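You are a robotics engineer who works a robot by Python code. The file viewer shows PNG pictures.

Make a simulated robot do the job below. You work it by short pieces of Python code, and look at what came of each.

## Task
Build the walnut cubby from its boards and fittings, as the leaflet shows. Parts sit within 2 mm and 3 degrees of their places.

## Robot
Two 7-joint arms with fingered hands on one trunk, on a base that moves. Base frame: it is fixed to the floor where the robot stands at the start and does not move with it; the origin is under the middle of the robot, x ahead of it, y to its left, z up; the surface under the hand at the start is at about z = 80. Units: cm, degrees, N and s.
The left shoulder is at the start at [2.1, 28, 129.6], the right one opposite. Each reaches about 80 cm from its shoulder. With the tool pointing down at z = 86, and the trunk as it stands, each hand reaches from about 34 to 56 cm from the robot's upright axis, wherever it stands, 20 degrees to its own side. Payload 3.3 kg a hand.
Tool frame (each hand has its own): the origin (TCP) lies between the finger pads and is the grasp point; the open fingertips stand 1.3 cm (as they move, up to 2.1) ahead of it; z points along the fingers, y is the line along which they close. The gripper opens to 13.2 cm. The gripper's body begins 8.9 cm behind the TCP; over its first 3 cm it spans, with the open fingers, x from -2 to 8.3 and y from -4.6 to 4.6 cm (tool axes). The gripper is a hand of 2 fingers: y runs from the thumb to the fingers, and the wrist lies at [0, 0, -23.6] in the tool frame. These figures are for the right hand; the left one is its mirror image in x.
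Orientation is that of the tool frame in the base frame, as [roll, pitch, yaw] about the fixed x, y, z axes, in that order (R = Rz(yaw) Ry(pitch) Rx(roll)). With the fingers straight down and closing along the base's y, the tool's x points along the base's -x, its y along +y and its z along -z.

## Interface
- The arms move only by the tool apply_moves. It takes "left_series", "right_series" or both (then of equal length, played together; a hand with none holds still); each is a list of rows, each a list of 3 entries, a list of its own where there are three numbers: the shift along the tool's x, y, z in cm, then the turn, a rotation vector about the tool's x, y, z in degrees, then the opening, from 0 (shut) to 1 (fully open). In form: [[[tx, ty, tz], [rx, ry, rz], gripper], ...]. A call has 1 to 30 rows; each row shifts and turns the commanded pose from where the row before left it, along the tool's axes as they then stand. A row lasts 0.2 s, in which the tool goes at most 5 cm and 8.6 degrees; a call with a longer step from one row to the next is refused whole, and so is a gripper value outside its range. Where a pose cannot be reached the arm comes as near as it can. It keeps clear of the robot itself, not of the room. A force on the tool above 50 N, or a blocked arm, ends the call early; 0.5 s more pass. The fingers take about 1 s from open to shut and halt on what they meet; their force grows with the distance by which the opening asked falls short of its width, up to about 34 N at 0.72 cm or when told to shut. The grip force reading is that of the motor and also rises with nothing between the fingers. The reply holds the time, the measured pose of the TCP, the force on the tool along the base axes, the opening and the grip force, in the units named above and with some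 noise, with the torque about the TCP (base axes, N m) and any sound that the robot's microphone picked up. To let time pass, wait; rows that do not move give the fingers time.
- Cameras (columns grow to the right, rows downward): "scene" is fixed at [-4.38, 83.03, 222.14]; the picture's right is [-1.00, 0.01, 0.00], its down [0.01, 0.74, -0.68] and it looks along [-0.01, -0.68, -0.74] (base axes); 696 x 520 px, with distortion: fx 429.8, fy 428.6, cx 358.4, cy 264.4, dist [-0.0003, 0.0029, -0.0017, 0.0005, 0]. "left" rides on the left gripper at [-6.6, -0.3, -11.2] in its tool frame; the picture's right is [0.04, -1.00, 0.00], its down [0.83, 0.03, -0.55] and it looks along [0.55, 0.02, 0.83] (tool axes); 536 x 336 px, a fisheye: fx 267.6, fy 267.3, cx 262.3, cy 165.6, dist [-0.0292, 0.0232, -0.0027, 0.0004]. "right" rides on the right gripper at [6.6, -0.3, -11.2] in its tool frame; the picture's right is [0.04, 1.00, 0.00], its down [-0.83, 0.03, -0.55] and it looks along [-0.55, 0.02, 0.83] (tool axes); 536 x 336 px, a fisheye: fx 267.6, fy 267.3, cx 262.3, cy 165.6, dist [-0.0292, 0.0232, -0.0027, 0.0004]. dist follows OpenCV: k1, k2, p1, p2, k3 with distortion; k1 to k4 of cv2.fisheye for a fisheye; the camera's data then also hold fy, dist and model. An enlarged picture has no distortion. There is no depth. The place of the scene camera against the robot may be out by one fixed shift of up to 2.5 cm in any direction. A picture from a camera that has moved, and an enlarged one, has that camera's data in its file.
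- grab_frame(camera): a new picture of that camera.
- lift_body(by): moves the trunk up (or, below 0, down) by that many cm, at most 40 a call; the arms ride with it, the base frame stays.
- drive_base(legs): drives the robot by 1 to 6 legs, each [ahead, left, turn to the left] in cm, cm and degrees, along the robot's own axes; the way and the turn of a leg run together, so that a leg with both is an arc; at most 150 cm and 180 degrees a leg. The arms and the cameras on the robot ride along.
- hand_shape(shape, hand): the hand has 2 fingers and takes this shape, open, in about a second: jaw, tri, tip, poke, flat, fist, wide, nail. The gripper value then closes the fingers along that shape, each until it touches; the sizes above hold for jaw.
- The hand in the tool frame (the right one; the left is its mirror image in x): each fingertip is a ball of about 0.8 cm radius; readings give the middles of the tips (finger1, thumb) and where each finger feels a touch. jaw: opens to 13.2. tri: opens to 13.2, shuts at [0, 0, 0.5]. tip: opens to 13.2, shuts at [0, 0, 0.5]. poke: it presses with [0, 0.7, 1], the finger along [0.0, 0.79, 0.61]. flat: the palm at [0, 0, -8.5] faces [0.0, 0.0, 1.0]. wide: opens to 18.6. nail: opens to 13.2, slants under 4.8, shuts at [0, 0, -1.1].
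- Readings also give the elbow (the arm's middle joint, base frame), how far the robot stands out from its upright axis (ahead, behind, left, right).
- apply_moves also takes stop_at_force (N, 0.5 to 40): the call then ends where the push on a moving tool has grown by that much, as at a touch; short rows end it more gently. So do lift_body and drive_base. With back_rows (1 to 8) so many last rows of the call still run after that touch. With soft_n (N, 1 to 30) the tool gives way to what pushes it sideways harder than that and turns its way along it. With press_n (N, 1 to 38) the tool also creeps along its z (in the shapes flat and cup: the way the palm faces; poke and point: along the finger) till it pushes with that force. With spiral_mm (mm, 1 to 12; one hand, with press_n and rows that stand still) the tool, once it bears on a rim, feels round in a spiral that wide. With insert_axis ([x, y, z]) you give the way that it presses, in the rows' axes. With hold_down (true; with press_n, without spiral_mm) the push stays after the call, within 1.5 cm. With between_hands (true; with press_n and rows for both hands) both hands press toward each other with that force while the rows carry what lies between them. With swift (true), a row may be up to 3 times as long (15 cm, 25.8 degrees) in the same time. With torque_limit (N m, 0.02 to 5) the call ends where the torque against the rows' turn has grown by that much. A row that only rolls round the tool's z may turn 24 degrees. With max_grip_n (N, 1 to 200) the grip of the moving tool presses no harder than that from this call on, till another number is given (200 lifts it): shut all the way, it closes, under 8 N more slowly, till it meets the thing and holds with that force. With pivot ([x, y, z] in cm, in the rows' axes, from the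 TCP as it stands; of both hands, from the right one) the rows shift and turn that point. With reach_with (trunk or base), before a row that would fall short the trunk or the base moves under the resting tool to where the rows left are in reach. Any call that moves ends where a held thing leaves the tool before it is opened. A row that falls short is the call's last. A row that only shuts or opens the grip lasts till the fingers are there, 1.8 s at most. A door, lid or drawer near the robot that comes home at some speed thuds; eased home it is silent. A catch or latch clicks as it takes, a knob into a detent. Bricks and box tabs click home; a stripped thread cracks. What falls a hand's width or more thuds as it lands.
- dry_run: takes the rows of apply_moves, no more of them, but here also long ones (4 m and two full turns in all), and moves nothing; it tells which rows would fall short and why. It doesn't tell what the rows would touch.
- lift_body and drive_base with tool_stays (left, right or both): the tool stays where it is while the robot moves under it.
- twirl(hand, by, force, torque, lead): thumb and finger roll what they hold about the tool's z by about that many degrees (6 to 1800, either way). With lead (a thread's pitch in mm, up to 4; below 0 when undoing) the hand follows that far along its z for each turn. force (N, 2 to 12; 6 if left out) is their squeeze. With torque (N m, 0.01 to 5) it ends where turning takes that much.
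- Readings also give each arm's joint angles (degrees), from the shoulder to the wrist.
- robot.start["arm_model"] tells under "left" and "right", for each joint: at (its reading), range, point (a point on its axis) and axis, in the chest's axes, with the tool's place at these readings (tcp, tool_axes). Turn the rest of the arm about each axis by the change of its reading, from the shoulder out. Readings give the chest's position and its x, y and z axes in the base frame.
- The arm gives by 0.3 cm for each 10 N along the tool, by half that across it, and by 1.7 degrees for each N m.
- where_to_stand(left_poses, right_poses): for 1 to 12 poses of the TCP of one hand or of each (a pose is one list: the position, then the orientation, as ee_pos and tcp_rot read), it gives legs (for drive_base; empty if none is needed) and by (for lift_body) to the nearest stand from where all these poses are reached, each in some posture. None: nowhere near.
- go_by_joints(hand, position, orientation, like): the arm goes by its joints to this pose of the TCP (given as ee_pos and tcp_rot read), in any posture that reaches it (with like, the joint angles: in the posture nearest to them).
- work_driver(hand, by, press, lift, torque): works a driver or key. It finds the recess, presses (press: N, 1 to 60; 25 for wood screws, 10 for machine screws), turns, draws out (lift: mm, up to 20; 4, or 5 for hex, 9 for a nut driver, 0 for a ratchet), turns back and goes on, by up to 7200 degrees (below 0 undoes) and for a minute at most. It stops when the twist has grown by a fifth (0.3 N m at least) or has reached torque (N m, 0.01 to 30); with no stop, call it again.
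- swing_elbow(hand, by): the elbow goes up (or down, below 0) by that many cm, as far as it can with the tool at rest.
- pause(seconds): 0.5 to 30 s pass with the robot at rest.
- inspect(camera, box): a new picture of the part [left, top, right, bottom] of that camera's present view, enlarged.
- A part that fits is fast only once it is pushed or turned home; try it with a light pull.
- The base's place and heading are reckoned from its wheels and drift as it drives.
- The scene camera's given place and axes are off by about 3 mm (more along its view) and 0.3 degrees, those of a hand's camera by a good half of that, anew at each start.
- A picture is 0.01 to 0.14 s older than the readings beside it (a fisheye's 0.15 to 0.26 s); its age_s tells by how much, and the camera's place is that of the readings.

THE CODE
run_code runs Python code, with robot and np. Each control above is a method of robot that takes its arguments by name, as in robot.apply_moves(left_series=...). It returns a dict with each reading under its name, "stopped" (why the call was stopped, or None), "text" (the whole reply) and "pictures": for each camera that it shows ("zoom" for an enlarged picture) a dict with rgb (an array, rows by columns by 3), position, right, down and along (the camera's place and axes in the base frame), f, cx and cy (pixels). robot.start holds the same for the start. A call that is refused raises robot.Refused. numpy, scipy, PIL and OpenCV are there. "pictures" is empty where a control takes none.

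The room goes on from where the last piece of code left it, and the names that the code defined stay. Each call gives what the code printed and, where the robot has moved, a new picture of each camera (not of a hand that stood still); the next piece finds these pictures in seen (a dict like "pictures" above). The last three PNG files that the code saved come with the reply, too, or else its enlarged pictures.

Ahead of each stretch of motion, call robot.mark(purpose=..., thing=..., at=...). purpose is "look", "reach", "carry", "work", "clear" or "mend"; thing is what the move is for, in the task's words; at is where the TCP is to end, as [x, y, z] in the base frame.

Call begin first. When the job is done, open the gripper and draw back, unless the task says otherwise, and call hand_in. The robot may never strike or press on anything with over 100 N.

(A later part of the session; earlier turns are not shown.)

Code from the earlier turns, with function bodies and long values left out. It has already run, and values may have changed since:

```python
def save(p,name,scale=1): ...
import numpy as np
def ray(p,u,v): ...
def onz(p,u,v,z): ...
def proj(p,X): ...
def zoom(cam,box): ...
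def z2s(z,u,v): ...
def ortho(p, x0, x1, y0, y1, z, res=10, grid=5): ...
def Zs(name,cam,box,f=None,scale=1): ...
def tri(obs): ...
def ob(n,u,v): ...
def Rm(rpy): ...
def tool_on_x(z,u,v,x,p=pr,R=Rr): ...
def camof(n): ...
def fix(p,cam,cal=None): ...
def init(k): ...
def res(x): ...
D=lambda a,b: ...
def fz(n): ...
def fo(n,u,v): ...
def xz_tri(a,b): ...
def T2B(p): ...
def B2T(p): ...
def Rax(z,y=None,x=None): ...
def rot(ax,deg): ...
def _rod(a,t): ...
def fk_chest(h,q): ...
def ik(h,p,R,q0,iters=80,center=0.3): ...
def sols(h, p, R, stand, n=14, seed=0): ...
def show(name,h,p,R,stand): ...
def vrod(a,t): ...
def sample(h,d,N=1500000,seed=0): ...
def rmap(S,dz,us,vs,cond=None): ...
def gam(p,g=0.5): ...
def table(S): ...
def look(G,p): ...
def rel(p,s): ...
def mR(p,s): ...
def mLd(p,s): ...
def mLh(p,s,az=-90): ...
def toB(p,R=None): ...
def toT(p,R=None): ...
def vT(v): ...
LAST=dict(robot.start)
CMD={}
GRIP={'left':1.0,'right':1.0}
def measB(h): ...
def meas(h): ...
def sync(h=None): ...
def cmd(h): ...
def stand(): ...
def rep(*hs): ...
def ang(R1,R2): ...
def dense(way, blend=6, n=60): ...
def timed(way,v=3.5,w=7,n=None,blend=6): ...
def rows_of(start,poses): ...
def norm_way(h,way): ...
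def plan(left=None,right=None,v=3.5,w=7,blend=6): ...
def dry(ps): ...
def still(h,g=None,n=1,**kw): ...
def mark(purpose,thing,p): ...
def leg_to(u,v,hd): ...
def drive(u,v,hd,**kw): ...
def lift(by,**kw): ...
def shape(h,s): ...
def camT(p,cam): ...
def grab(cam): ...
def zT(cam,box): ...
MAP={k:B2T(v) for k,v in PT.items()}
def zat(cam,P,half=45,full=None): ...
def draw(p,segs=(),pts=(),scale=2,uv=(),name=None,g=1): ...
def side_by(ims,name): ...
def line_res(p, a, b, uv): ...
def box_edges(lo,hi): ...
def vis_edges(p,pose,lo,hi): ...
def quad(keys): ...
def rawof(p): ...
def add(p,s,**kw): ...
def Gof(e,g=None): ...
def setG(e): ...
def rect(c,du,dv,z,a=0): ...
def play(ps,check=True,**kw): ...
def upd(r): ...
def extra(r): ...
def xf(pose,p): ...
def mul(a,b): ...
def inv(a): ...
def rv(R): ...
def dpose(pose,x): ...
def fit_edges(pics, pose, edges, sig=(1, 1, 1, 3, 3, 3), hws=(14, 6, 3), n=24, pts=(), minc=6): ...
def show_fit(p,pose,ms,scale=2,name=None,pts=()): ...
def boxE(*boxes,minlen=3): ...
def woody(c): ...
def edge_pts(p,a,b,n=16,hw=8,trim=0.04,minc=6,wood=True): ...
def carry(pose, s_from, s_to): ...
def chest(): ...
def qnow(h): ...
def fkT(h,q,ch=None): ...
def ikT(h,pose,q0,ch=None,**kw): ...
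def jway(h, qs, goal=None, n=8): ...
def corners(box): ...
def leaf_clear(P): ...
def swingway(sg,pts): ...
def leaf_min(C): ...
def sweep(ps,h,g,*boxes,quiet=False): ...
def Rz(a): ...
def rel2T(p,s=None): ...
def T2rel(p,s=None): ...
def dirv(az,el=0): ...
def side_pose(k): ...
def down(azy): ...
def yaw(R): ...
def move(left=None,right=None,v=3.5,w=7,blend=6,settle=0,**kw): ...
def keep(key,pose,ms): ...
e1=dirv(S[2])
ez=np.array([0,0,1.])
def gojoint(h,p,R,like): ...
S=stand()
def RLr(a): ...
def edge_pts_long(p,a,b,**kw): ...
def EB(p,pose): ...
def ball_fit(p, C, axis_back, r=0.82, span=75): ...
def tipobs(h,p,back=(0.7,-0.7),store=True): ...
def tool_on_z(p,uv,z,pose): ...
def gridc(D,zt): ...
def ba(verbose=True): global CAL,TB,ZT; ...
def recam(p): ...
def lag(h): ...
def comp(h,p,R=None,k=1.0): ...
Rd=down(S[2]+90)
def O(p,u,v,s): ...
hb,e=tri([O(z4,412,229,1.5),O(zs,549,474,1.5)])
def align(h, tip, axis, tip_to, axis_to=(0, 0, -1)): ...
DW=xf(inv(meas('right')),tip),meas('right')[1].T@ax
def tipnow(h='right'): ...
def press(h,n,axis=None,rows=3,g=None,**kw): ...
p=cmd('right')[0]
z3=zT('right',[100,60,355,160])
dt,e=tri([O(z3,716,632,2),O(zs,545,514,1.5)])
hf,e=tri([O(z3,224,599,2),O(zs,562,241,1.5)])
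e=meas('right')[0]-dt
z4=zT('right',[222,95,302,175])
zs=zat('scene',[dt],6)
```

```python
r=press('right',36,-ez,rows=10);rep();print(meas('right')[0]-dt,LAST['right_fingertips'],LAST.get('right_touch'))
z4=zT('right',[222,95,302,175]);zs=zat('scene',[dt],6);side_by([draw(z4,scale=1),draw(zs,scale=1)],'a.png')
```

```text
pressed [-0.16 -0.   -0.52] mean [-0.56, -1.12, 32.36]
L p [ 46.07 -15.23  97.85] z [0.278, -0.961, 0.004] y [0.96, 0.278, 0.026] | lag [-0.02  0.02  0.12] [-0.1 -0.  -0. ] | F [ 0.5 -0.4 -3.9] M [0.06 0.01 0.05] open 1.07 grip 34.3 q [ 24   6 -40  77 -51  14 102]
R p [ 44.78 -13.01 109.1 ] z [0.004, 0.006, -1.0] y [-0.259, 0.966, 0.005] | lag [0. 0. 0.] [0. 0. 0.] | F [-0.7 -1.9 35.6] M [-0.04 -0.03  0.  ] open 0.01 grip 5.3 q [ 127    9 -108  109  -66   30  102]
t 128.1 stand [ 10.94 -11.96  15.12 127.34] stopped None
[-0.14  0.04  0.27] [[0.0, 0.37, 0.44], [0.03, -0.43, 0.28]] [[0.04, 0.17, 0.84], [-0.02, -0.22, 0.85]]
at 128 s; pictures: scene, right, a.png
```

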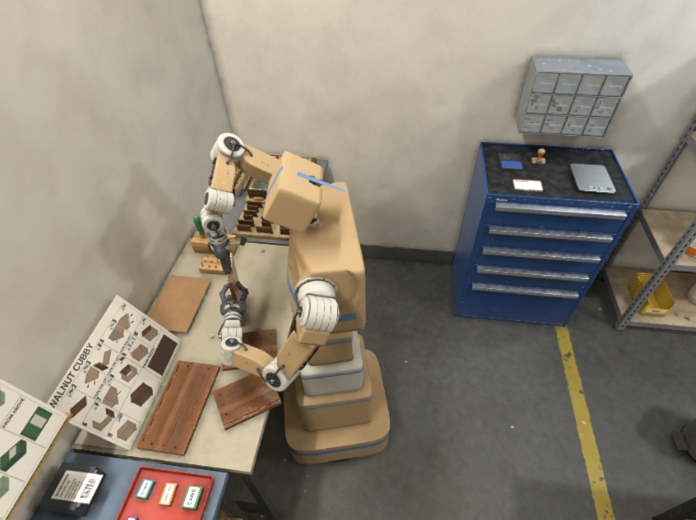

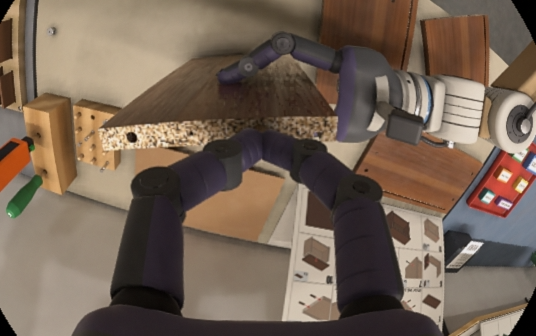

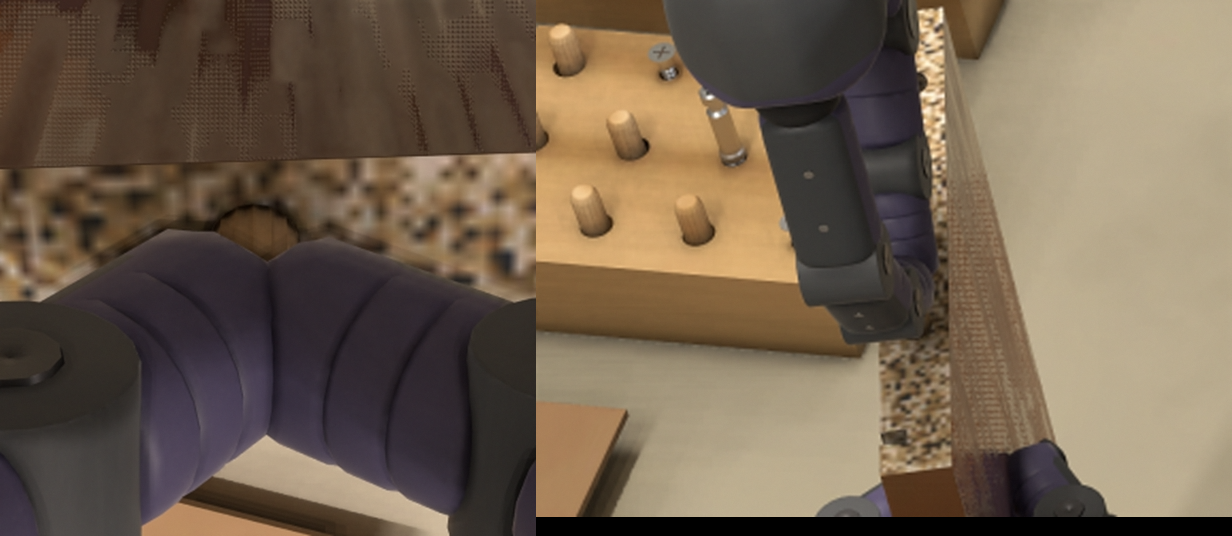

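```python
r=still('right',n=3,check=False);print(meas('right')[0]-dt,LAST.get('right_mean force'))
def fz(h): return vT(LAST.get(h+'_mean force',LAST[h+'_wrist_force']))
def push_to(h,Fmax,axis=-ez,step=0.35,maxn=6):
    axis=np.array(axis,float)
    for i in range(maxn):
        F=-fz(h)@axis
        if F>Fmax-1.5: break
        d=min(step if F>25 else 1.0,0.03*(Fmax-F)+0.03);p,R=cmd(h);n=int(np.ceil(d/0.25))
        r=play({h:[(p+axis*d*(k+1)/n,R,GRIP[h]) for k in range(n)]+[(p+axis*d,R,GRIP[h])]*3},check=False)
        print('  step %.2f'%d,meas(h)[0],'F',fz(h))
        if r['stopped']: break
push_to('right',46,maxn=3)
```

```text
[-0.15  0.04  0.27] [-0.88, -1.99, 35.79]
  step 0.34 [ 44.9  -12.99 108.72] F [ 0.61 -2.45 39.27]
  step 0.23 [ 44.84 -12.98 108.58] F [-0.34 -1.58 42.26]
  step 0.14 [ 44.81 -12.97 108.56] F [ 0.51 -3.32 43.18]
at 132 s; pictures: scene, right
```

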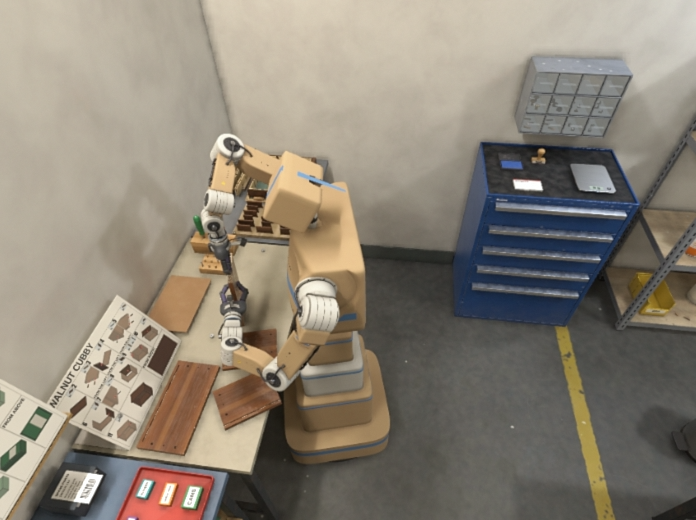

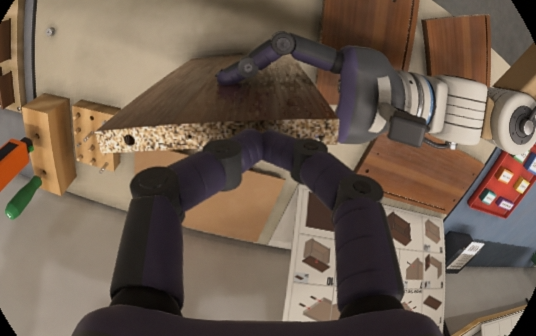

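```python
push_to('right',47,maxn=1)
def sync_load(h):
    p,R=measB(h);F=np.array(LAST.get(h+'_mean force',LAST[h+'_wrist_force']));Fl=R.T@F
    CMD[h]=(p-R@(Fl*[0.015,0.015,0.03]),R)
sync_load('right')
mark('clear','dowel',dt+ez*3)
move(right=[(meas('right')[0]+ez*3.0,Rd)],v=1.2,settle=2);rep()
z3=zT('right',[100,60,355,160]);zs=zat('scene',[dt-ez,hf],6)
side_by([draw(zT('right',[222,70,302,150]),scale=1.2),draw(zs,scale=1.2)],'a.png');z4=zT('right',[222,70,302,150])
```

```text
step 0.14 [ 44.69 -12.92 108.65] F [ 0.43 -2.7  44.92]
L p [ 46.19 -15.16  97.87] z [0.274, -0.962, 0.004] y [0.961, 0.274, 0.026] | lag [0.1  0.09 0.14] [-0.  -0.  -0.2] | F [ 0.2 -0.9 -4.2] M [-0.01 -0.   -0.02] open 1.04 grip 33.9 q [ 24   6 -40  78 -51  14 102]
R p [ 44.75 -13.15 111.11] z [-0.003, -0.008, -1.0] y [-0.261, 0.965, -0.007] | lag [ 0.06 -0.23 -0.54] [-0.5  0.2  0.1] | F [-0.1  0.3  0.2] M [ 0.01 -0.03 -0.02] open 0.0 grip 10.2 q [ 130    9 -106  108  -69   34  100]
t 134.8 stand [ 10.94 -11.96  15.12 127.36] stopped None
at 135 s; pictures: scene, right, a.png
```

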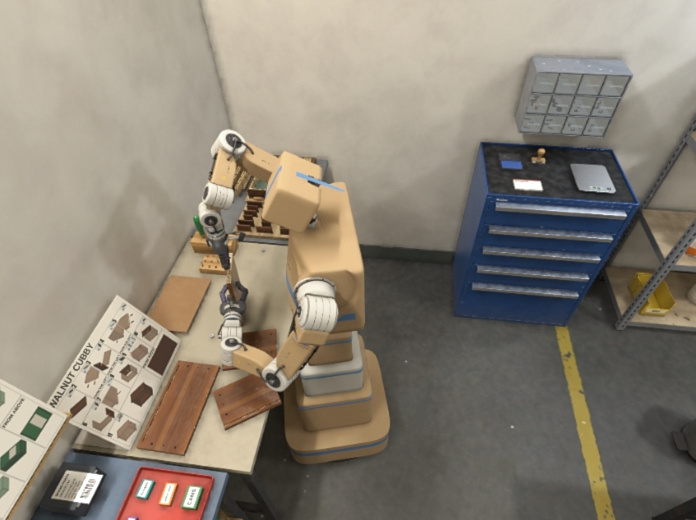

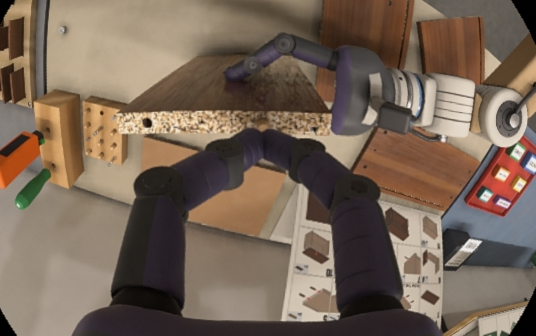

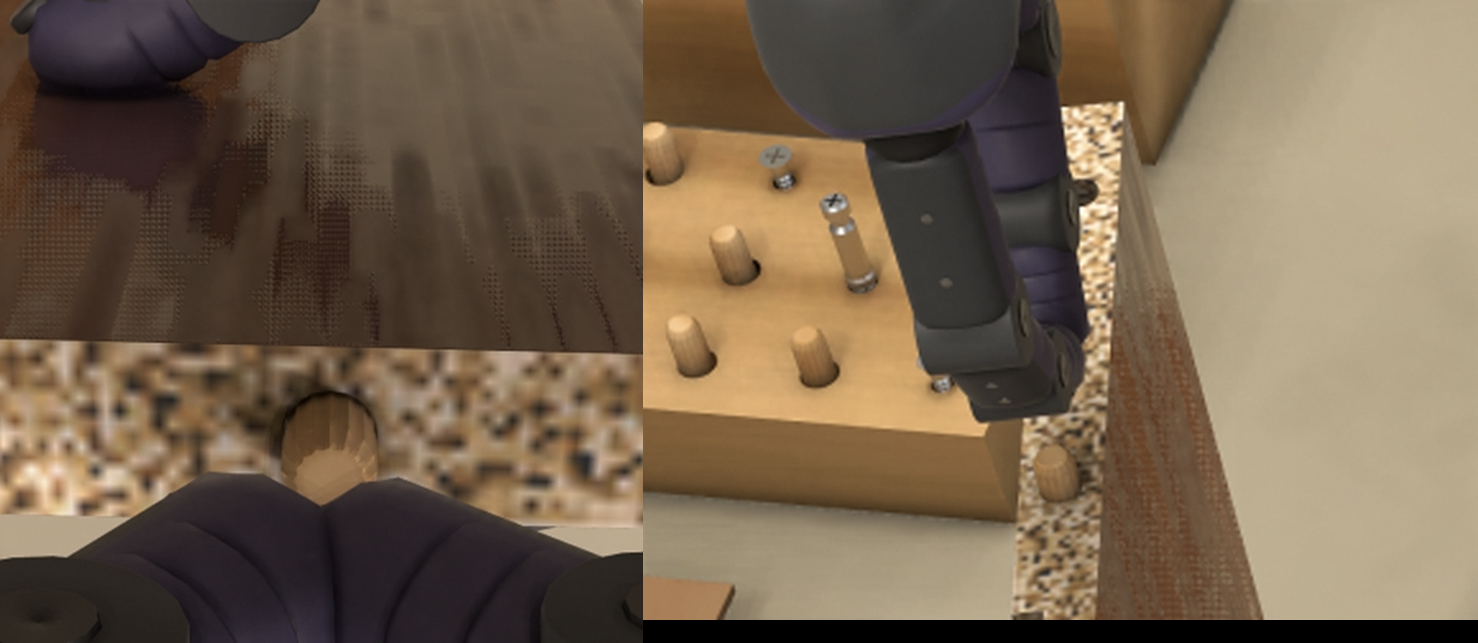

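```python
print('dowel top',tri([O(z4,329,478,1.2),O(zs,409,455,1.2)]))
sync('right')
def precise(h,p,R=None,g=None,v=0.6,k=1.0,settle=1,**kw):
    q,Q=comp(h,p,R,k);return move(**{h:[(q,Q,g)]},v=v,settle=settle,**kw)
def pick_dowel(P,az,via=(),tilt=None):
    pd=np.array([P[0],P[1],84.55]);R=down(az) if tilt is None else tilt;mark('reach','dowel',pd)
    move(right=list(via)+[(pd+ez*7,R,0.13),(pd+ez*1.3,R)],blend=4,settle=2)
    z=zT('right',[222,85,302,165]);im=draw(z,pts=[[P[0],P[1],84.47]],scale=0.8)
    precise('right',pd,R,v=0.5);print('at dowel',meas('right')[0]-pd)
    still('right',0.0,max_grip_n=13);still('right',n=2,check=False);print(LAST['right_opening'],LAST['right_grip_force'],LAST.get('right_touch'))
    return im
h=hf.copy()
im=pick_dowel(MAP['d12'],135,via=[([52,-24,113],down(115)),([61,-33,101],down(130))])
mark('carry','dowel',h+ez*2)
p=cmd('right')[0]
r=move(right=[(p+ez*6,),([60,-32,102],down(125)),(h+[3,-4,7.5],down(110)),(h+ez*4.2,Rd)],blend=3,settle=2);rep()
z4=zT('right',[232,100,292,160]);zs=zat('scene',[h+ez*2],6)
side_by([draw(z4,scale=1.5),draw(zs,scale=1.5)],'a.png');im.save('b.png')
```

```text
dowel top (array([ 45.3 , -12.97, 107.59]), [0.038, 0.038])
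at dowel [-0.08  0.04  0.08]
0.58 12.6 [[0.07, 0.44, 0.33], [0.08, -0.38, 0.41]]
L p [ 46.14 -15.26  97.67] z [0.278, -0.961, 0.004] y [0.96, 0.278, 0.024] | lag [ 0.05 -0.01 -0.06] [-0.1  0.1 -0. ] | F [ 0.2 -0.4 -2.2] M [0.   0.   0.01] open 1.04 grip 33.8 q [ 24   6 -40  78 -51  14 102]
R p [ 47.75 -20.58 111.22] z [-0.006, 0.002, -1.0] y [-0.261, 0.965, 0.003] | lag [ 0.19 -0.08  0.2 ] [0.1 0.3 0.1] | F [ 0.2 -0.2 -0.2] M [ 0.02 -0.01  0.02] open 0.58 grip 13.0 q [ 132   23 -111  115  -70   33   92]
t 147.3 stand [ 10.94 -11.96  15.12 127.36] stopped None
at 147 s; pictures: scene, right, a.png, b.png
```

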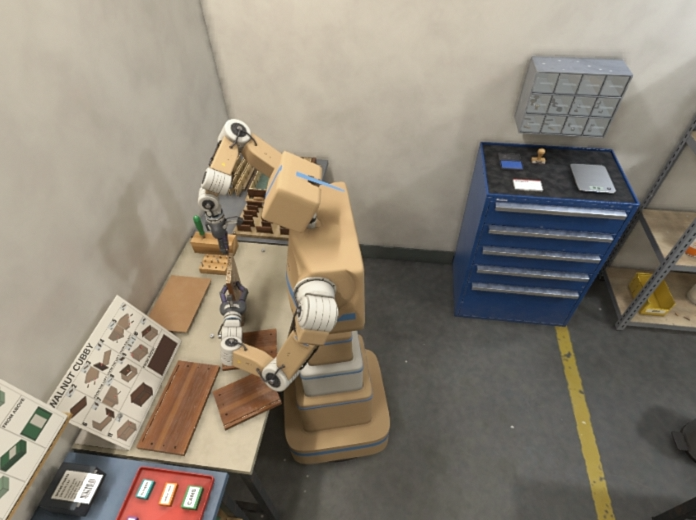

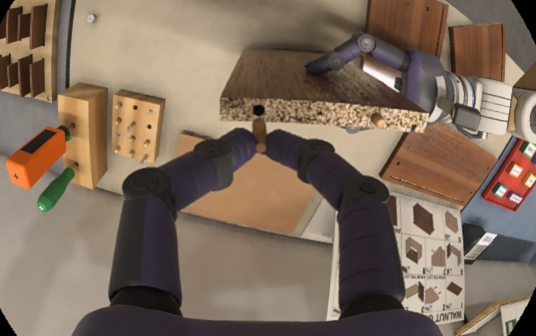

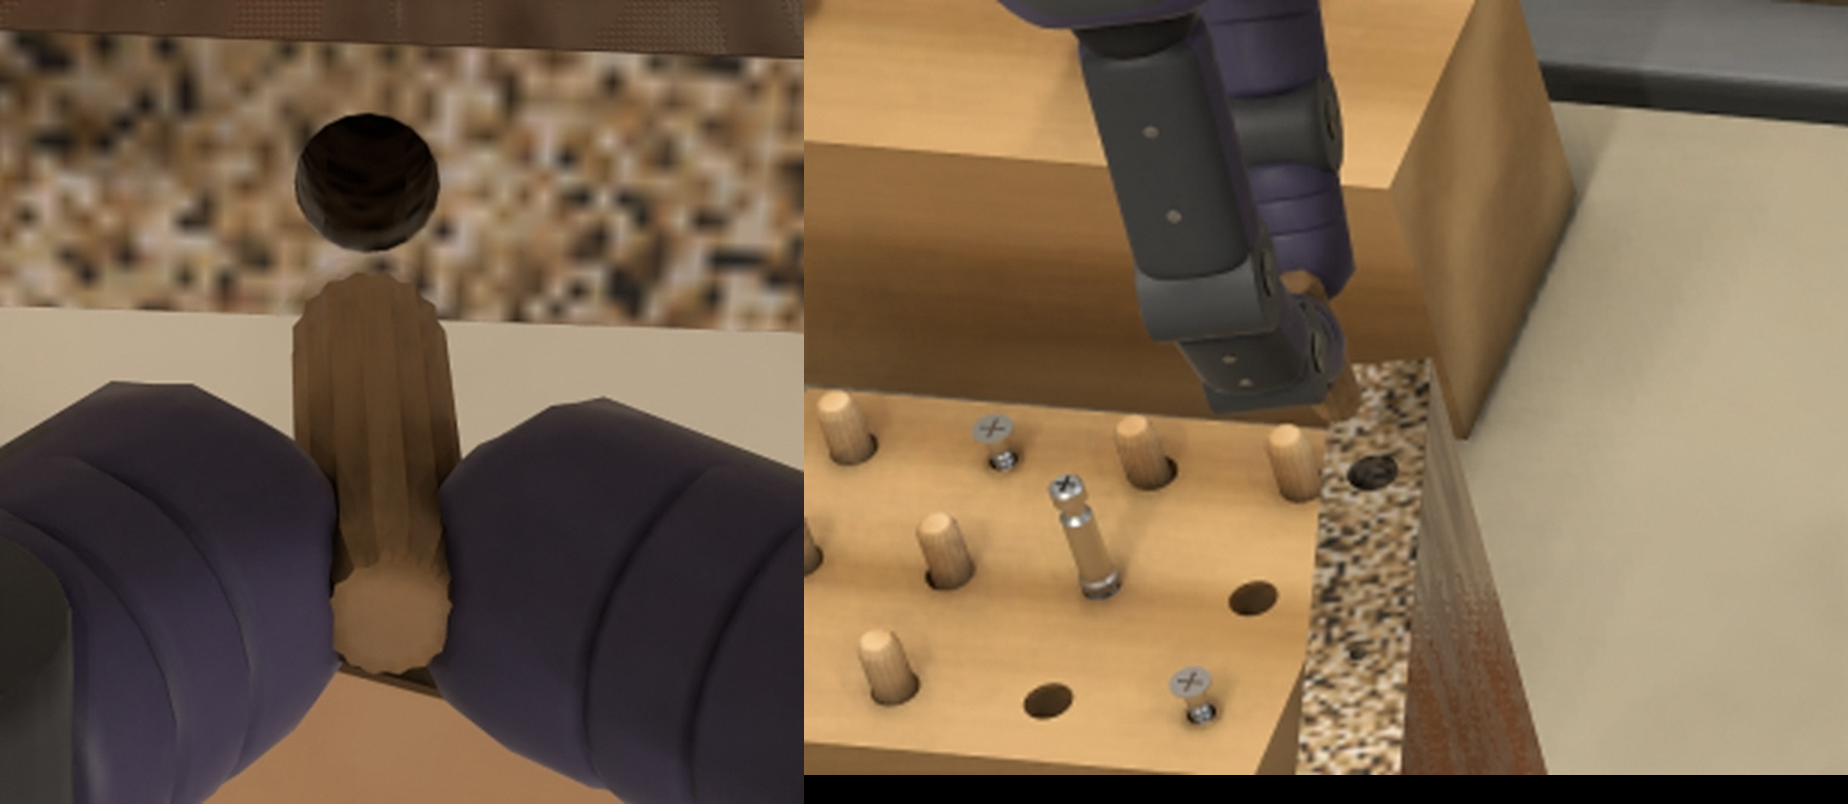

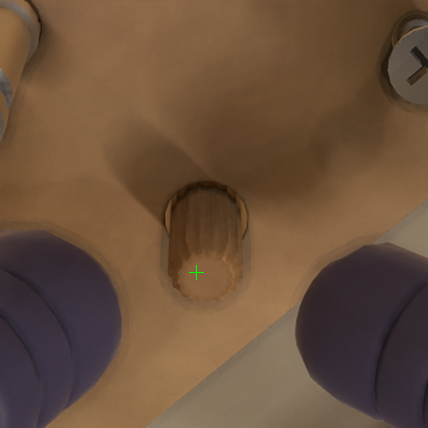

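```python
def measure_dowel(zr,zs,hole,top,low,s=1.5,off=804):
    global DW
    P=[tri([O(zr,a[0],a[1],s),O(zs,a[2]-off,a[3],s)]) for a in(hole,top,low)]
    ax=P[2][0]-P[1][0];L=np.linalg.norm(ax);ax/=L;m=meas('right');DW=xf(inv(m),P[2][0]+ax*0.1),m[1].T@ax
    print('hole',P[0],'len %.2f'%L,'tip in tool',DW[0],'axis',DW[1],'top in tool',xf(inv(m),P[1][0]),P[1][1],P[2][1]);return P[0][0]
def start_dowel(h):
    m=meas('right');mark('work','dowel',h+ez*1.8)
    move(right=[align('right',tipnow(),m[1]@DW[1],h+ez*0.4)],v=0.8,w=2,settle=2);e=tipnow()-h;print('  ',e)
    move(right=[(cmd('right')[0]-[e[0],e[1],e[2]-0.12],)],v=0.4,settle=1);e=tipnow()-h;print('  ',e)
    p=cmd('right')[0]-np.array([e[0],e[1],0])*0.6
    r=move(right=[(p-ez*0.12,),(p-ez*1.05,)],v=0.25,blend=0.05,stop_at_force=12);print('  tip',tipnow()-h,'F',fz('right'),LAST['right_opening'],LAST.get('right_touch'))
    return tipnow()[2]-h[2]
h=measure_dowel(z4,zs,(367,182,1372,472),(391,618,1297,283),(370,345,1333,400))
d=start_dowel(h)
z4=zT('right',[232,100,292,160]);zs=zat('scene',[h+ez*1],6);side_by([draw(z4,scale=1,pts=[h]),draw(zs,scale=1,pts=[h])],'a.png')
```

```text
hole (array([ 47.53, -20.71, 106.66]), [0.045, 0.045]) len 2.77 tip in tool [ 0.01 -0.06  2.95] axis [-0.01 -0.04  1.  ] top in tool [0.04 0.06 0.08] [0.006, 0.006] [0.056, 0.056]
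   [0.   0.11 0.33]
   [-0.12  0.05  0.16]
  tip [-0.12  0.05 -0.54] F [0.12 2.13 9.9 ] 0.58 [[0.15, 0.45, 0.38], [0.16, -0.43, 0.43]]
at 151 s; pictures: scene, right, a.png
```

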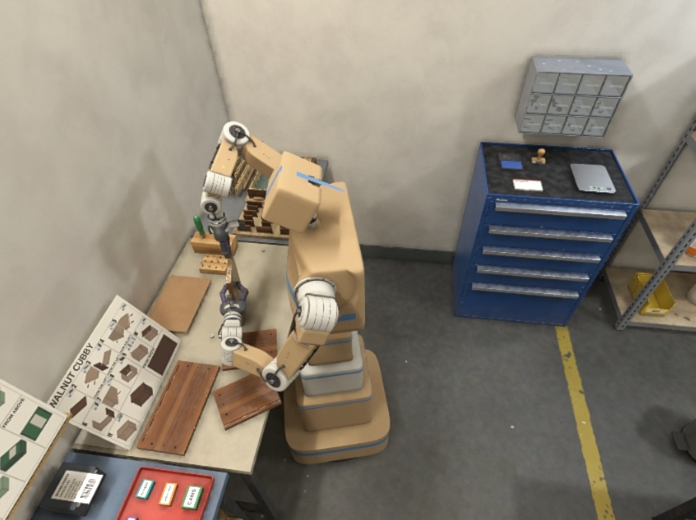

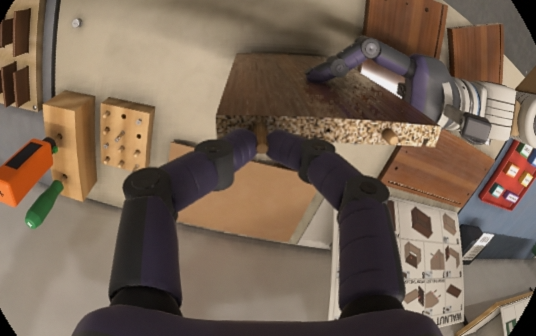

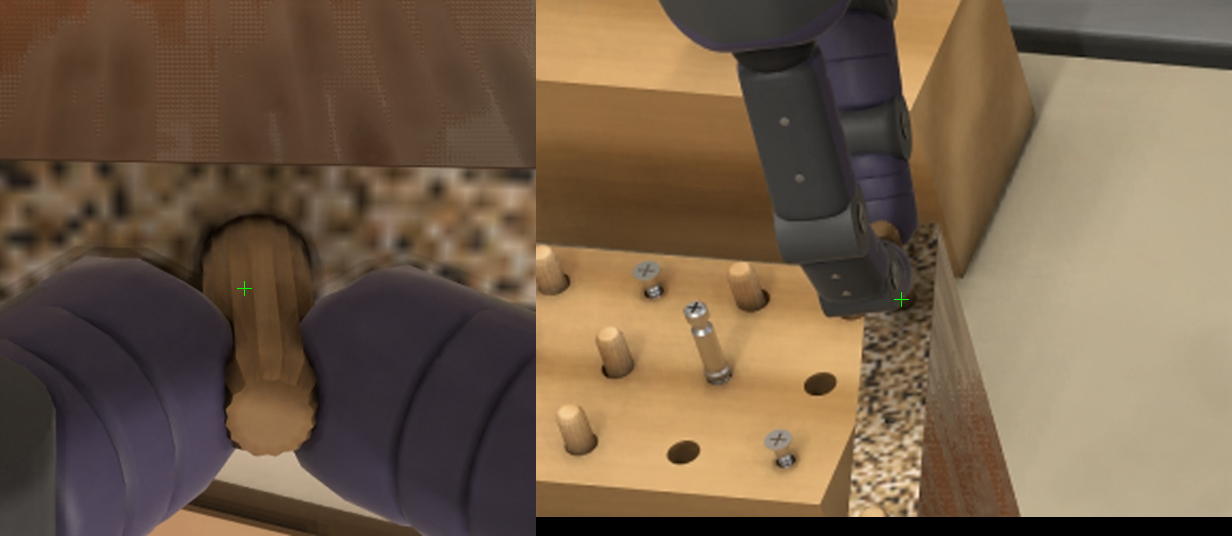

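```python
def home_dowel(h,R=None,depth=0.45):
    R=Rd if R is None else R
    top=h+ez*(3.0-depth);mark('work','dowel',h+ez*1.7)
    p=cmd('right')[0];move(right=[(p+ez*0.3,None,0.12)],v=0.3,settle=1)
    move(right=[(top+ez*1.9,R,0.12)],v=0.8);still('right',0.0,max_grip_n=10)
    e=meas('right')[0]-top;print('  above',e)
    move(right=[(cmd('right')[0]-[e[0],e[1],e[2]-1.2],)],v=0.4,settle=1);e=meas('right')[0]-top;print('  on',e)
    r=press('right',37,-ez,rows=13);print('  out %.2f'%(meas('right')[0][2]-0.85-h[2]),LAST.get('right_touch'))
    push_to('right',45.5,maxn=4,step=0.4);print('  out %.2f'%(meas('right')[0][2]-0.85-h[2]))
    sync_load('right');CMD['right']=(CMD['right'][0]-ez*0.4,CMD['right'][1])
home_dowel(h)
mark('clear','dowel',h+ez*5)
move(right=[(meas('right')[0]+ez*3.5,Rd)],v=1.5,settle=2);rep();sync('right')
z4=zT('right',[215,60,420,150]);zs=zat('scene',[h,hb],6);side_by([draw(z4,scale=1.5),draw(zs,scale=1.5)],'a.png')
```

```text
above [ 0.09 -0.01  1.94]
  on [-0.09  0.04  1.23]
pressed [ 0.17  0.07 -2.39] mean [0.67, -1.94, 22.0]
  out 0.54 [[0.06, 0.23, 0.9], [0.15, -0.18, 0.86]]
>> stops so far: 1, the hardest at 51 N
>> stopped in row 4 (right hand): the force on the tool passed its limit at 51 N (the readings are from after the stop); the commanded pose is now the measured one
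  step 0.74 [ 47.76 -20.52 108.08] F [ 1.22 -0.04  6.1 ]
  out 0.57
>> stops so far: 1, the hardest at 51 N
L p [ 46.23 -15.24  98.03] z [0.279, -0.96, 0.004] y [0.96, 0.279, 0.028] | lag [0.14 0.01 0.3 ] [-0.  -0.1  0.1] | F [ 0.2 -0.6 -2. ] M [ 0.01 -0.03  0.01] open 1.05 grip 34.1 q [ 24   6 -40  78 -51  14 102]
R p [ 47.69 -20.72 112.02] z [0.001, 0.004, -1.0] y [-0.261, 0.965, 0.003] | lag [-0.07 -0.2   0.44] [ 0.2 -0.   0.1] | F [-0.6 -1.   0.7] M [ 0.01  0.02 -0.01] open 0.0 grip 10.0 q [ 133   23 -110  116  -71   34   91]
t 161.6 stand [ 10.94 -11.96  15.12 127.34] stopped None
at 162 s; hardest force stop 51 N; pictures: scene, right, a.png
```

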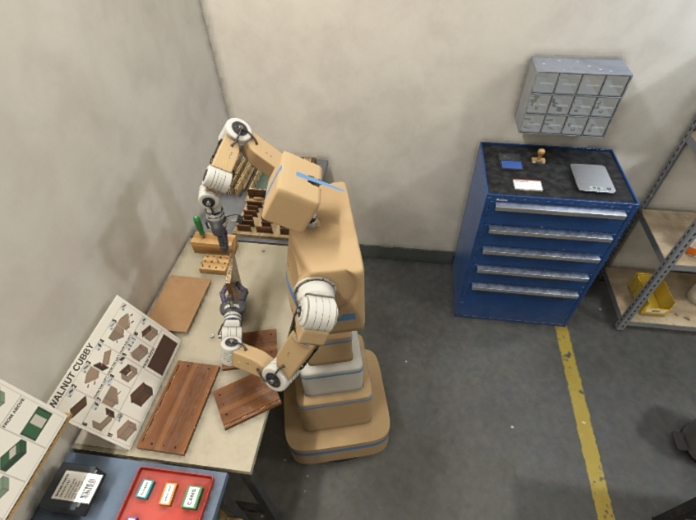

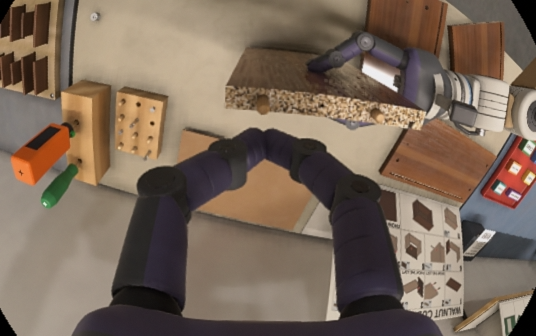

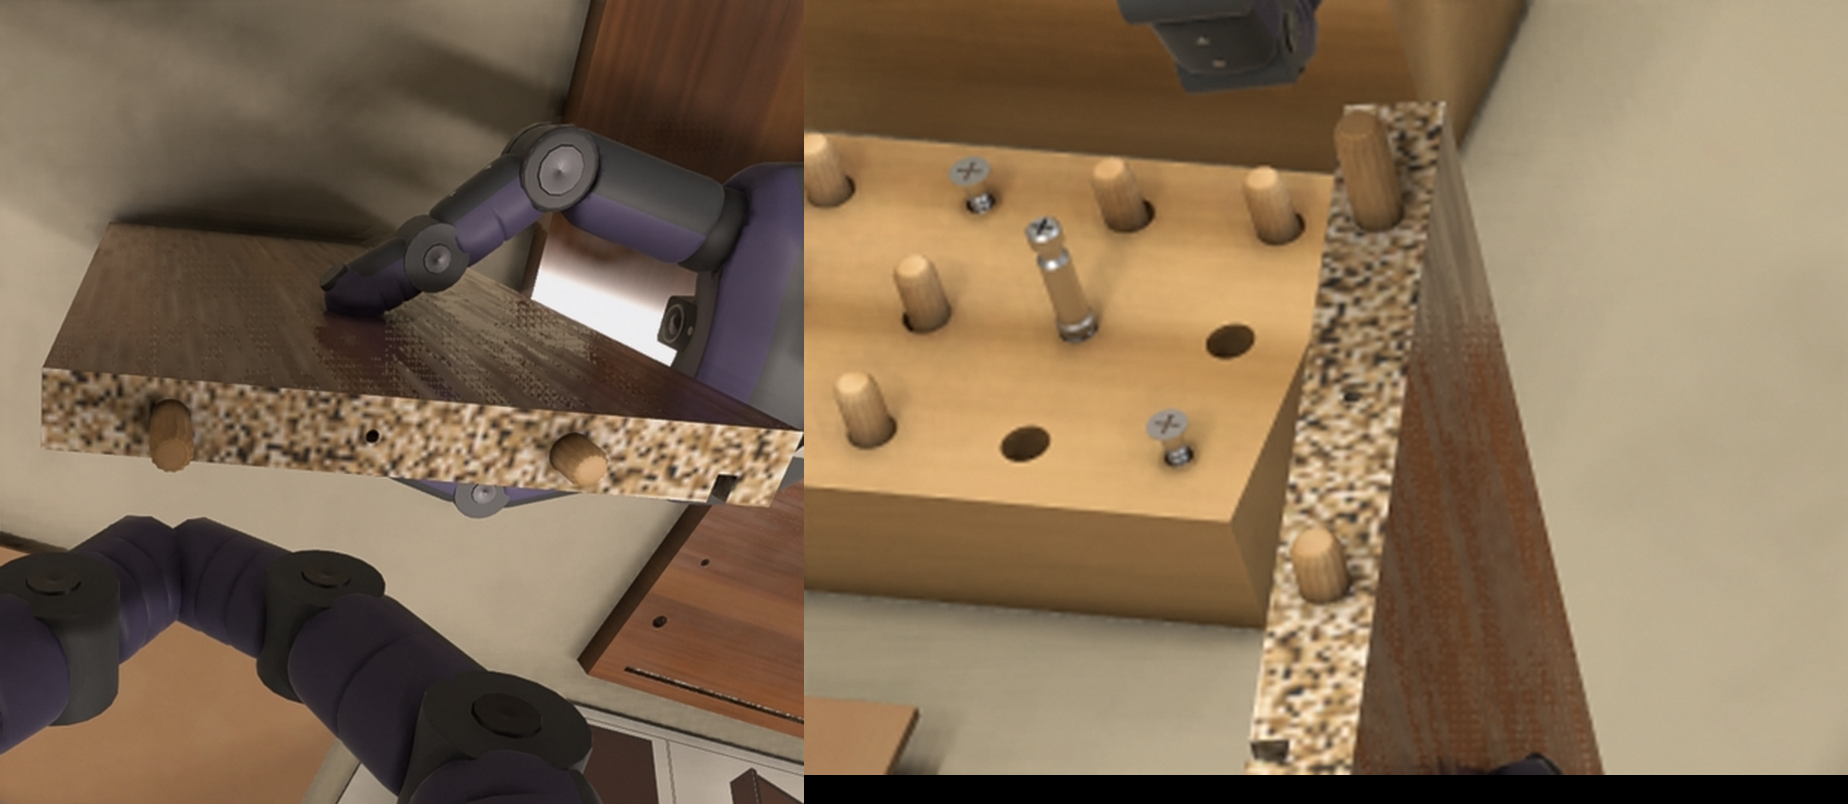

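```python
dt,e=tri([O(z4,172,453,1.5),O(zs,1360-804,125,1.5)]);print(dt,e, tri([O(z4,591,470,1.5),O(zs,1316-804,543,1.5)]))
Rx=down(S[2]+180)
def fnow(h): return vT(LAST[h+'_wrist_force'])
def push_to(h,Fmax,axis=-ez,step=0.35,maxn=6,watch=None):
    axis=np.array(axis,float);F=-fnow(h)@axis
    for i in range(maxn):
        if F>Fmax-1.5: break
        d=min(step,0.035*(Fmax-F)+0.04);p,R=cmd(h);n=int(np.ceil(d/0.25));z0=meas(h)[0]@axis
        r=play({h:[(p+axis*d*(k+1)/n,R,GRIP[h]) for k in range(n)]+[(p+axis*d,R,GRIP[h])]*2},check=False);F=-fnow(h)@axis
        print('  step %.2f went %.2f'%(d,meas(h)[0]@axis-z0),meas(h)[0],'F',fnow(h),LAST.get(h+'_touch'))
        if r['stopped'] or(watch and watch()): break
def press_top(top,R,zend,first=34):
    mark('work','dowel',[top[0],top[1],zend+0.85])
    e=meas('right')[0]-top;print('  above',e)
    move(right=[(cmd('right')[0]-[e[0],e[1],e[2]-1.2],)],v=0.4,settle=1);e=meas('right')[0]-top;print('  on',e)
    r=press('right',first,-ez,rows=9);out=lambda:meas('right')[0][2]-0.8-zend;print('  left to go %.2f'%out(),fnow('right'),LAST.get('right_touch'))
    if out()>-0.15: push_to('right',45.5,maxn=5,step=0.35,watch=lambda:out()<-0.2)
    print('  left to go %.2f'%out())
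    sync_load('right')
mark('mend','dowel',dt+ez*1.2)
move(right=[(dt+ez*2.6,down(S[2]+165)),(dt+ez*1.7,Rx)],v=1,w=8,blend=1,settle=2,max_grip_n=15)
press_top(dt,Rx,107.6)
z4=zT('right',[222,95,302,175]);zs=zat('scene',[dt],6);side_by([draw(z4,scale=1),draw(zs,scale=1)],'a.png')
```

```text
[ 46.84 -20.7  108.8 ] [0.059, 0.059] (array([ 45.22, -12.91, 107.71]), [0.054, 0.054])
>> stops so far: 1, the hardest at 51 N
  above [-0.02  0.08  1.72]
>> stops so far: 1, the hardest at 51 N
  on [-0.07 -0.01  1.19]
>> stops so far: 1, the hardest at 51 N
pressed [ 0.11  0.09 -0.73] mean [0.72, -2.78, 24.78]
  left to go 0.86 [ 1.14 -3.98 32.4 ] [[0.01, 0.33, 0.8], [-0.03, -0.02, 0.91]]
>> stops so far: 1, the hardest at 51 N
  step 0.35 went 0.09 [ 46.83 -20.64 109.17] F [ 1.65 -3.31 34.3 ] [[0.02, 0.34, 0.79], [0.01, 0.03, 0.86]]
>> stops so far: 1, the hardest at 51 N
  step 0.35 went 0.30 [ 46.85 -20.64 108.87] F [ 0.97 -2.7  40.8 ] [[0.0, 0.51, 0.78], [0.01, -0.04, 0.98]]
>> stops so far: 1, the hardest at 51 N
  step 0.20 went 0.11 [ 46.82 -20.53 108.76] F [ 0.72 -4.65 42.8 ] [[0.02, 0.53, 0.84], [-0.05, 0.02, 0.88]]
>> stops so far: 1, the hardest at 51 N
  step 0.13 went 0.16 [ 46.69 -20.53 108.6 ] F [ 2.16 -3.34 42.8 ] [[0.0, 0.54, 0.81], [-0.06, 0.01, 0.95]]
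>> stops so far: 1, the hardest at 51 N
  step 0.13 went -0.04 [ 46.82 -20.66 108.64] F [ 1.57 -3.42 45.2 ] [[0.01, 0.53, 0.81], [-0.01, 0.11, 0.98]]
  left to go 0.24
at 173 s; pictures: scene, right, a.png
```

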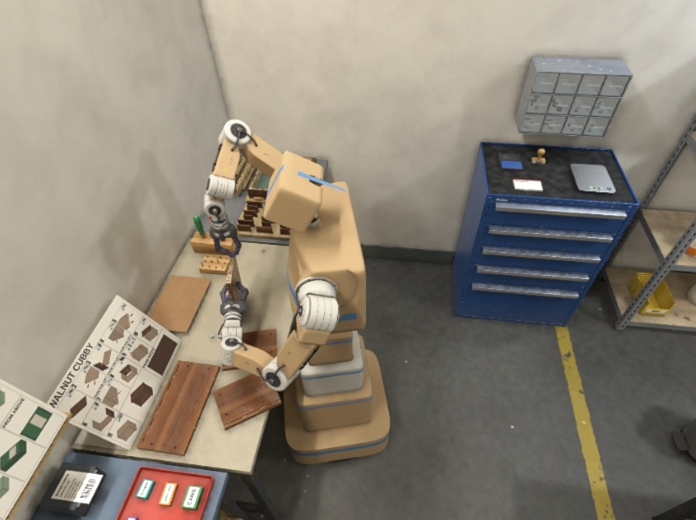

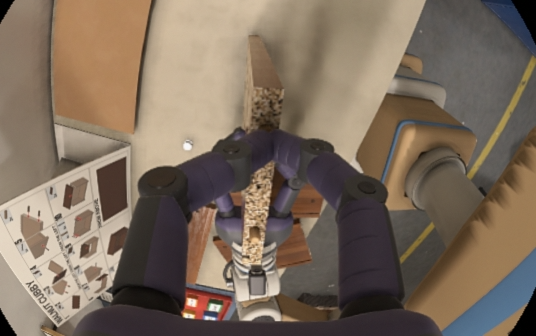

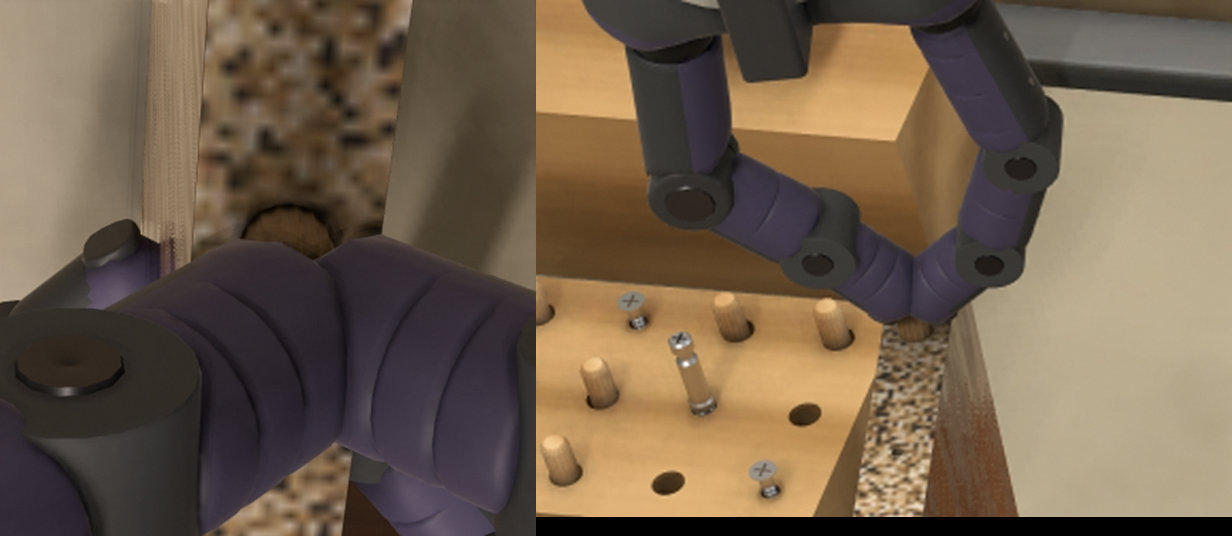

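```python
def extra(r):
    keys=('clock','left_','right_','trunk travel','robot x','stands out','chest ','left joints allow','right joints allow','stops so far')
    for l in r['text'].split('\n'):
        if not l.startswith(keys) and l.strip(): print('>>',l)
mark('clear','dowel',[49,-22,115])
move(right=[(meas('right')[0]+ez*3,),([49,-22,115],down(S[2]+100))],v=2,w=8,blend=2,settle=2);sync('right');rep()
z4=zT('right',[235,40,400,130]);zs=zat('scene',[dt,hb],6);side_by([draw(z4,scale=1.5),draw(zs,scale=1.5)],'a.png')
LS=([-14.9,-7.5,-2],[-13.4,7.5,18]);RS=([13.4,-7.5,-2],[14.9,7.5,18])
# cubby pose that belongs to side B as it lies
RB=Rax(-dirv(35),y=dirv(125));cb=np.array([33.6,21.3,80.77]);PB=(cb-RB@np.array([-14.15,0,8]),RB)
zsB=zat('scene',[xf(PB,c) for c in corners(LS)],4);zrB=zat('right',[xf(PB,c) for c in corners(LS)],8)
PB,ms=fit_edges([zsB,zrB],(cb,RB),boxE(([-.75,-7.5,-10],[.75,7.5,10])),sig=(1,1,.01,.02,.02,3),hws=(20,8,3))
HS=[np.array([.75,y,-8]) for y in(3,-1,-5)]
side_by([show_fit(zsB,PB,ms,1.3,pts=HS),show_fit(zrB,PB,ms,1.3,pts=HS)],'b.png');print(PB,[xf(PB,h) for h in HS])
```

```text
L p [ 46.08 -15.19  97.86] z [0.278, -0.961, 0.004] y [0.96, 0.278, 0.024] | lag [-0.01  0.06  0.13] [-0.1  0.1 -0. ] | F [-0.3 -0.1 -2. ] M [ 0.04  0.06 -0.01] open 1.05 grip 33.6 q [ 24   6 -40  78 -51  14 102]
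R p [ 48.97 -22.26 114.59] z [-0.002, -0.003, -1.0] y [-0.429, 0.903, -0.002] | lag [0. 0. 0.] [0. 0. 0.] | F [ 0.4 -1.   0.4] M [-0.02 -0.03  0.03] open 0.0 grip 15.5 q [ 139   24 -115  112  -71   39   75]
t 176.2 stand [ 10.94 -11.96  15.12 127.32] stopped None
fit: d [ 0.1  -0.17  0.    0.01 -0.   -0.07] sd [0.01 0.01 0.01 0.02 0.02 0.04] inliers 147/170
(array([33.7 , 21.13, 80.77]), array([[-0.  , -0.57, -0.82],
       [-0.  ,  0.82, -0.57],
       [ 1.  ,  0.  , -0.  ]])) [array([38.54, 28.17, 81.52]), array([40.83, 24.89, 81.52]), array([43.12, 21.61, 81.52])]
at 178 s; pictures: scene, right, a.png, b.png
```

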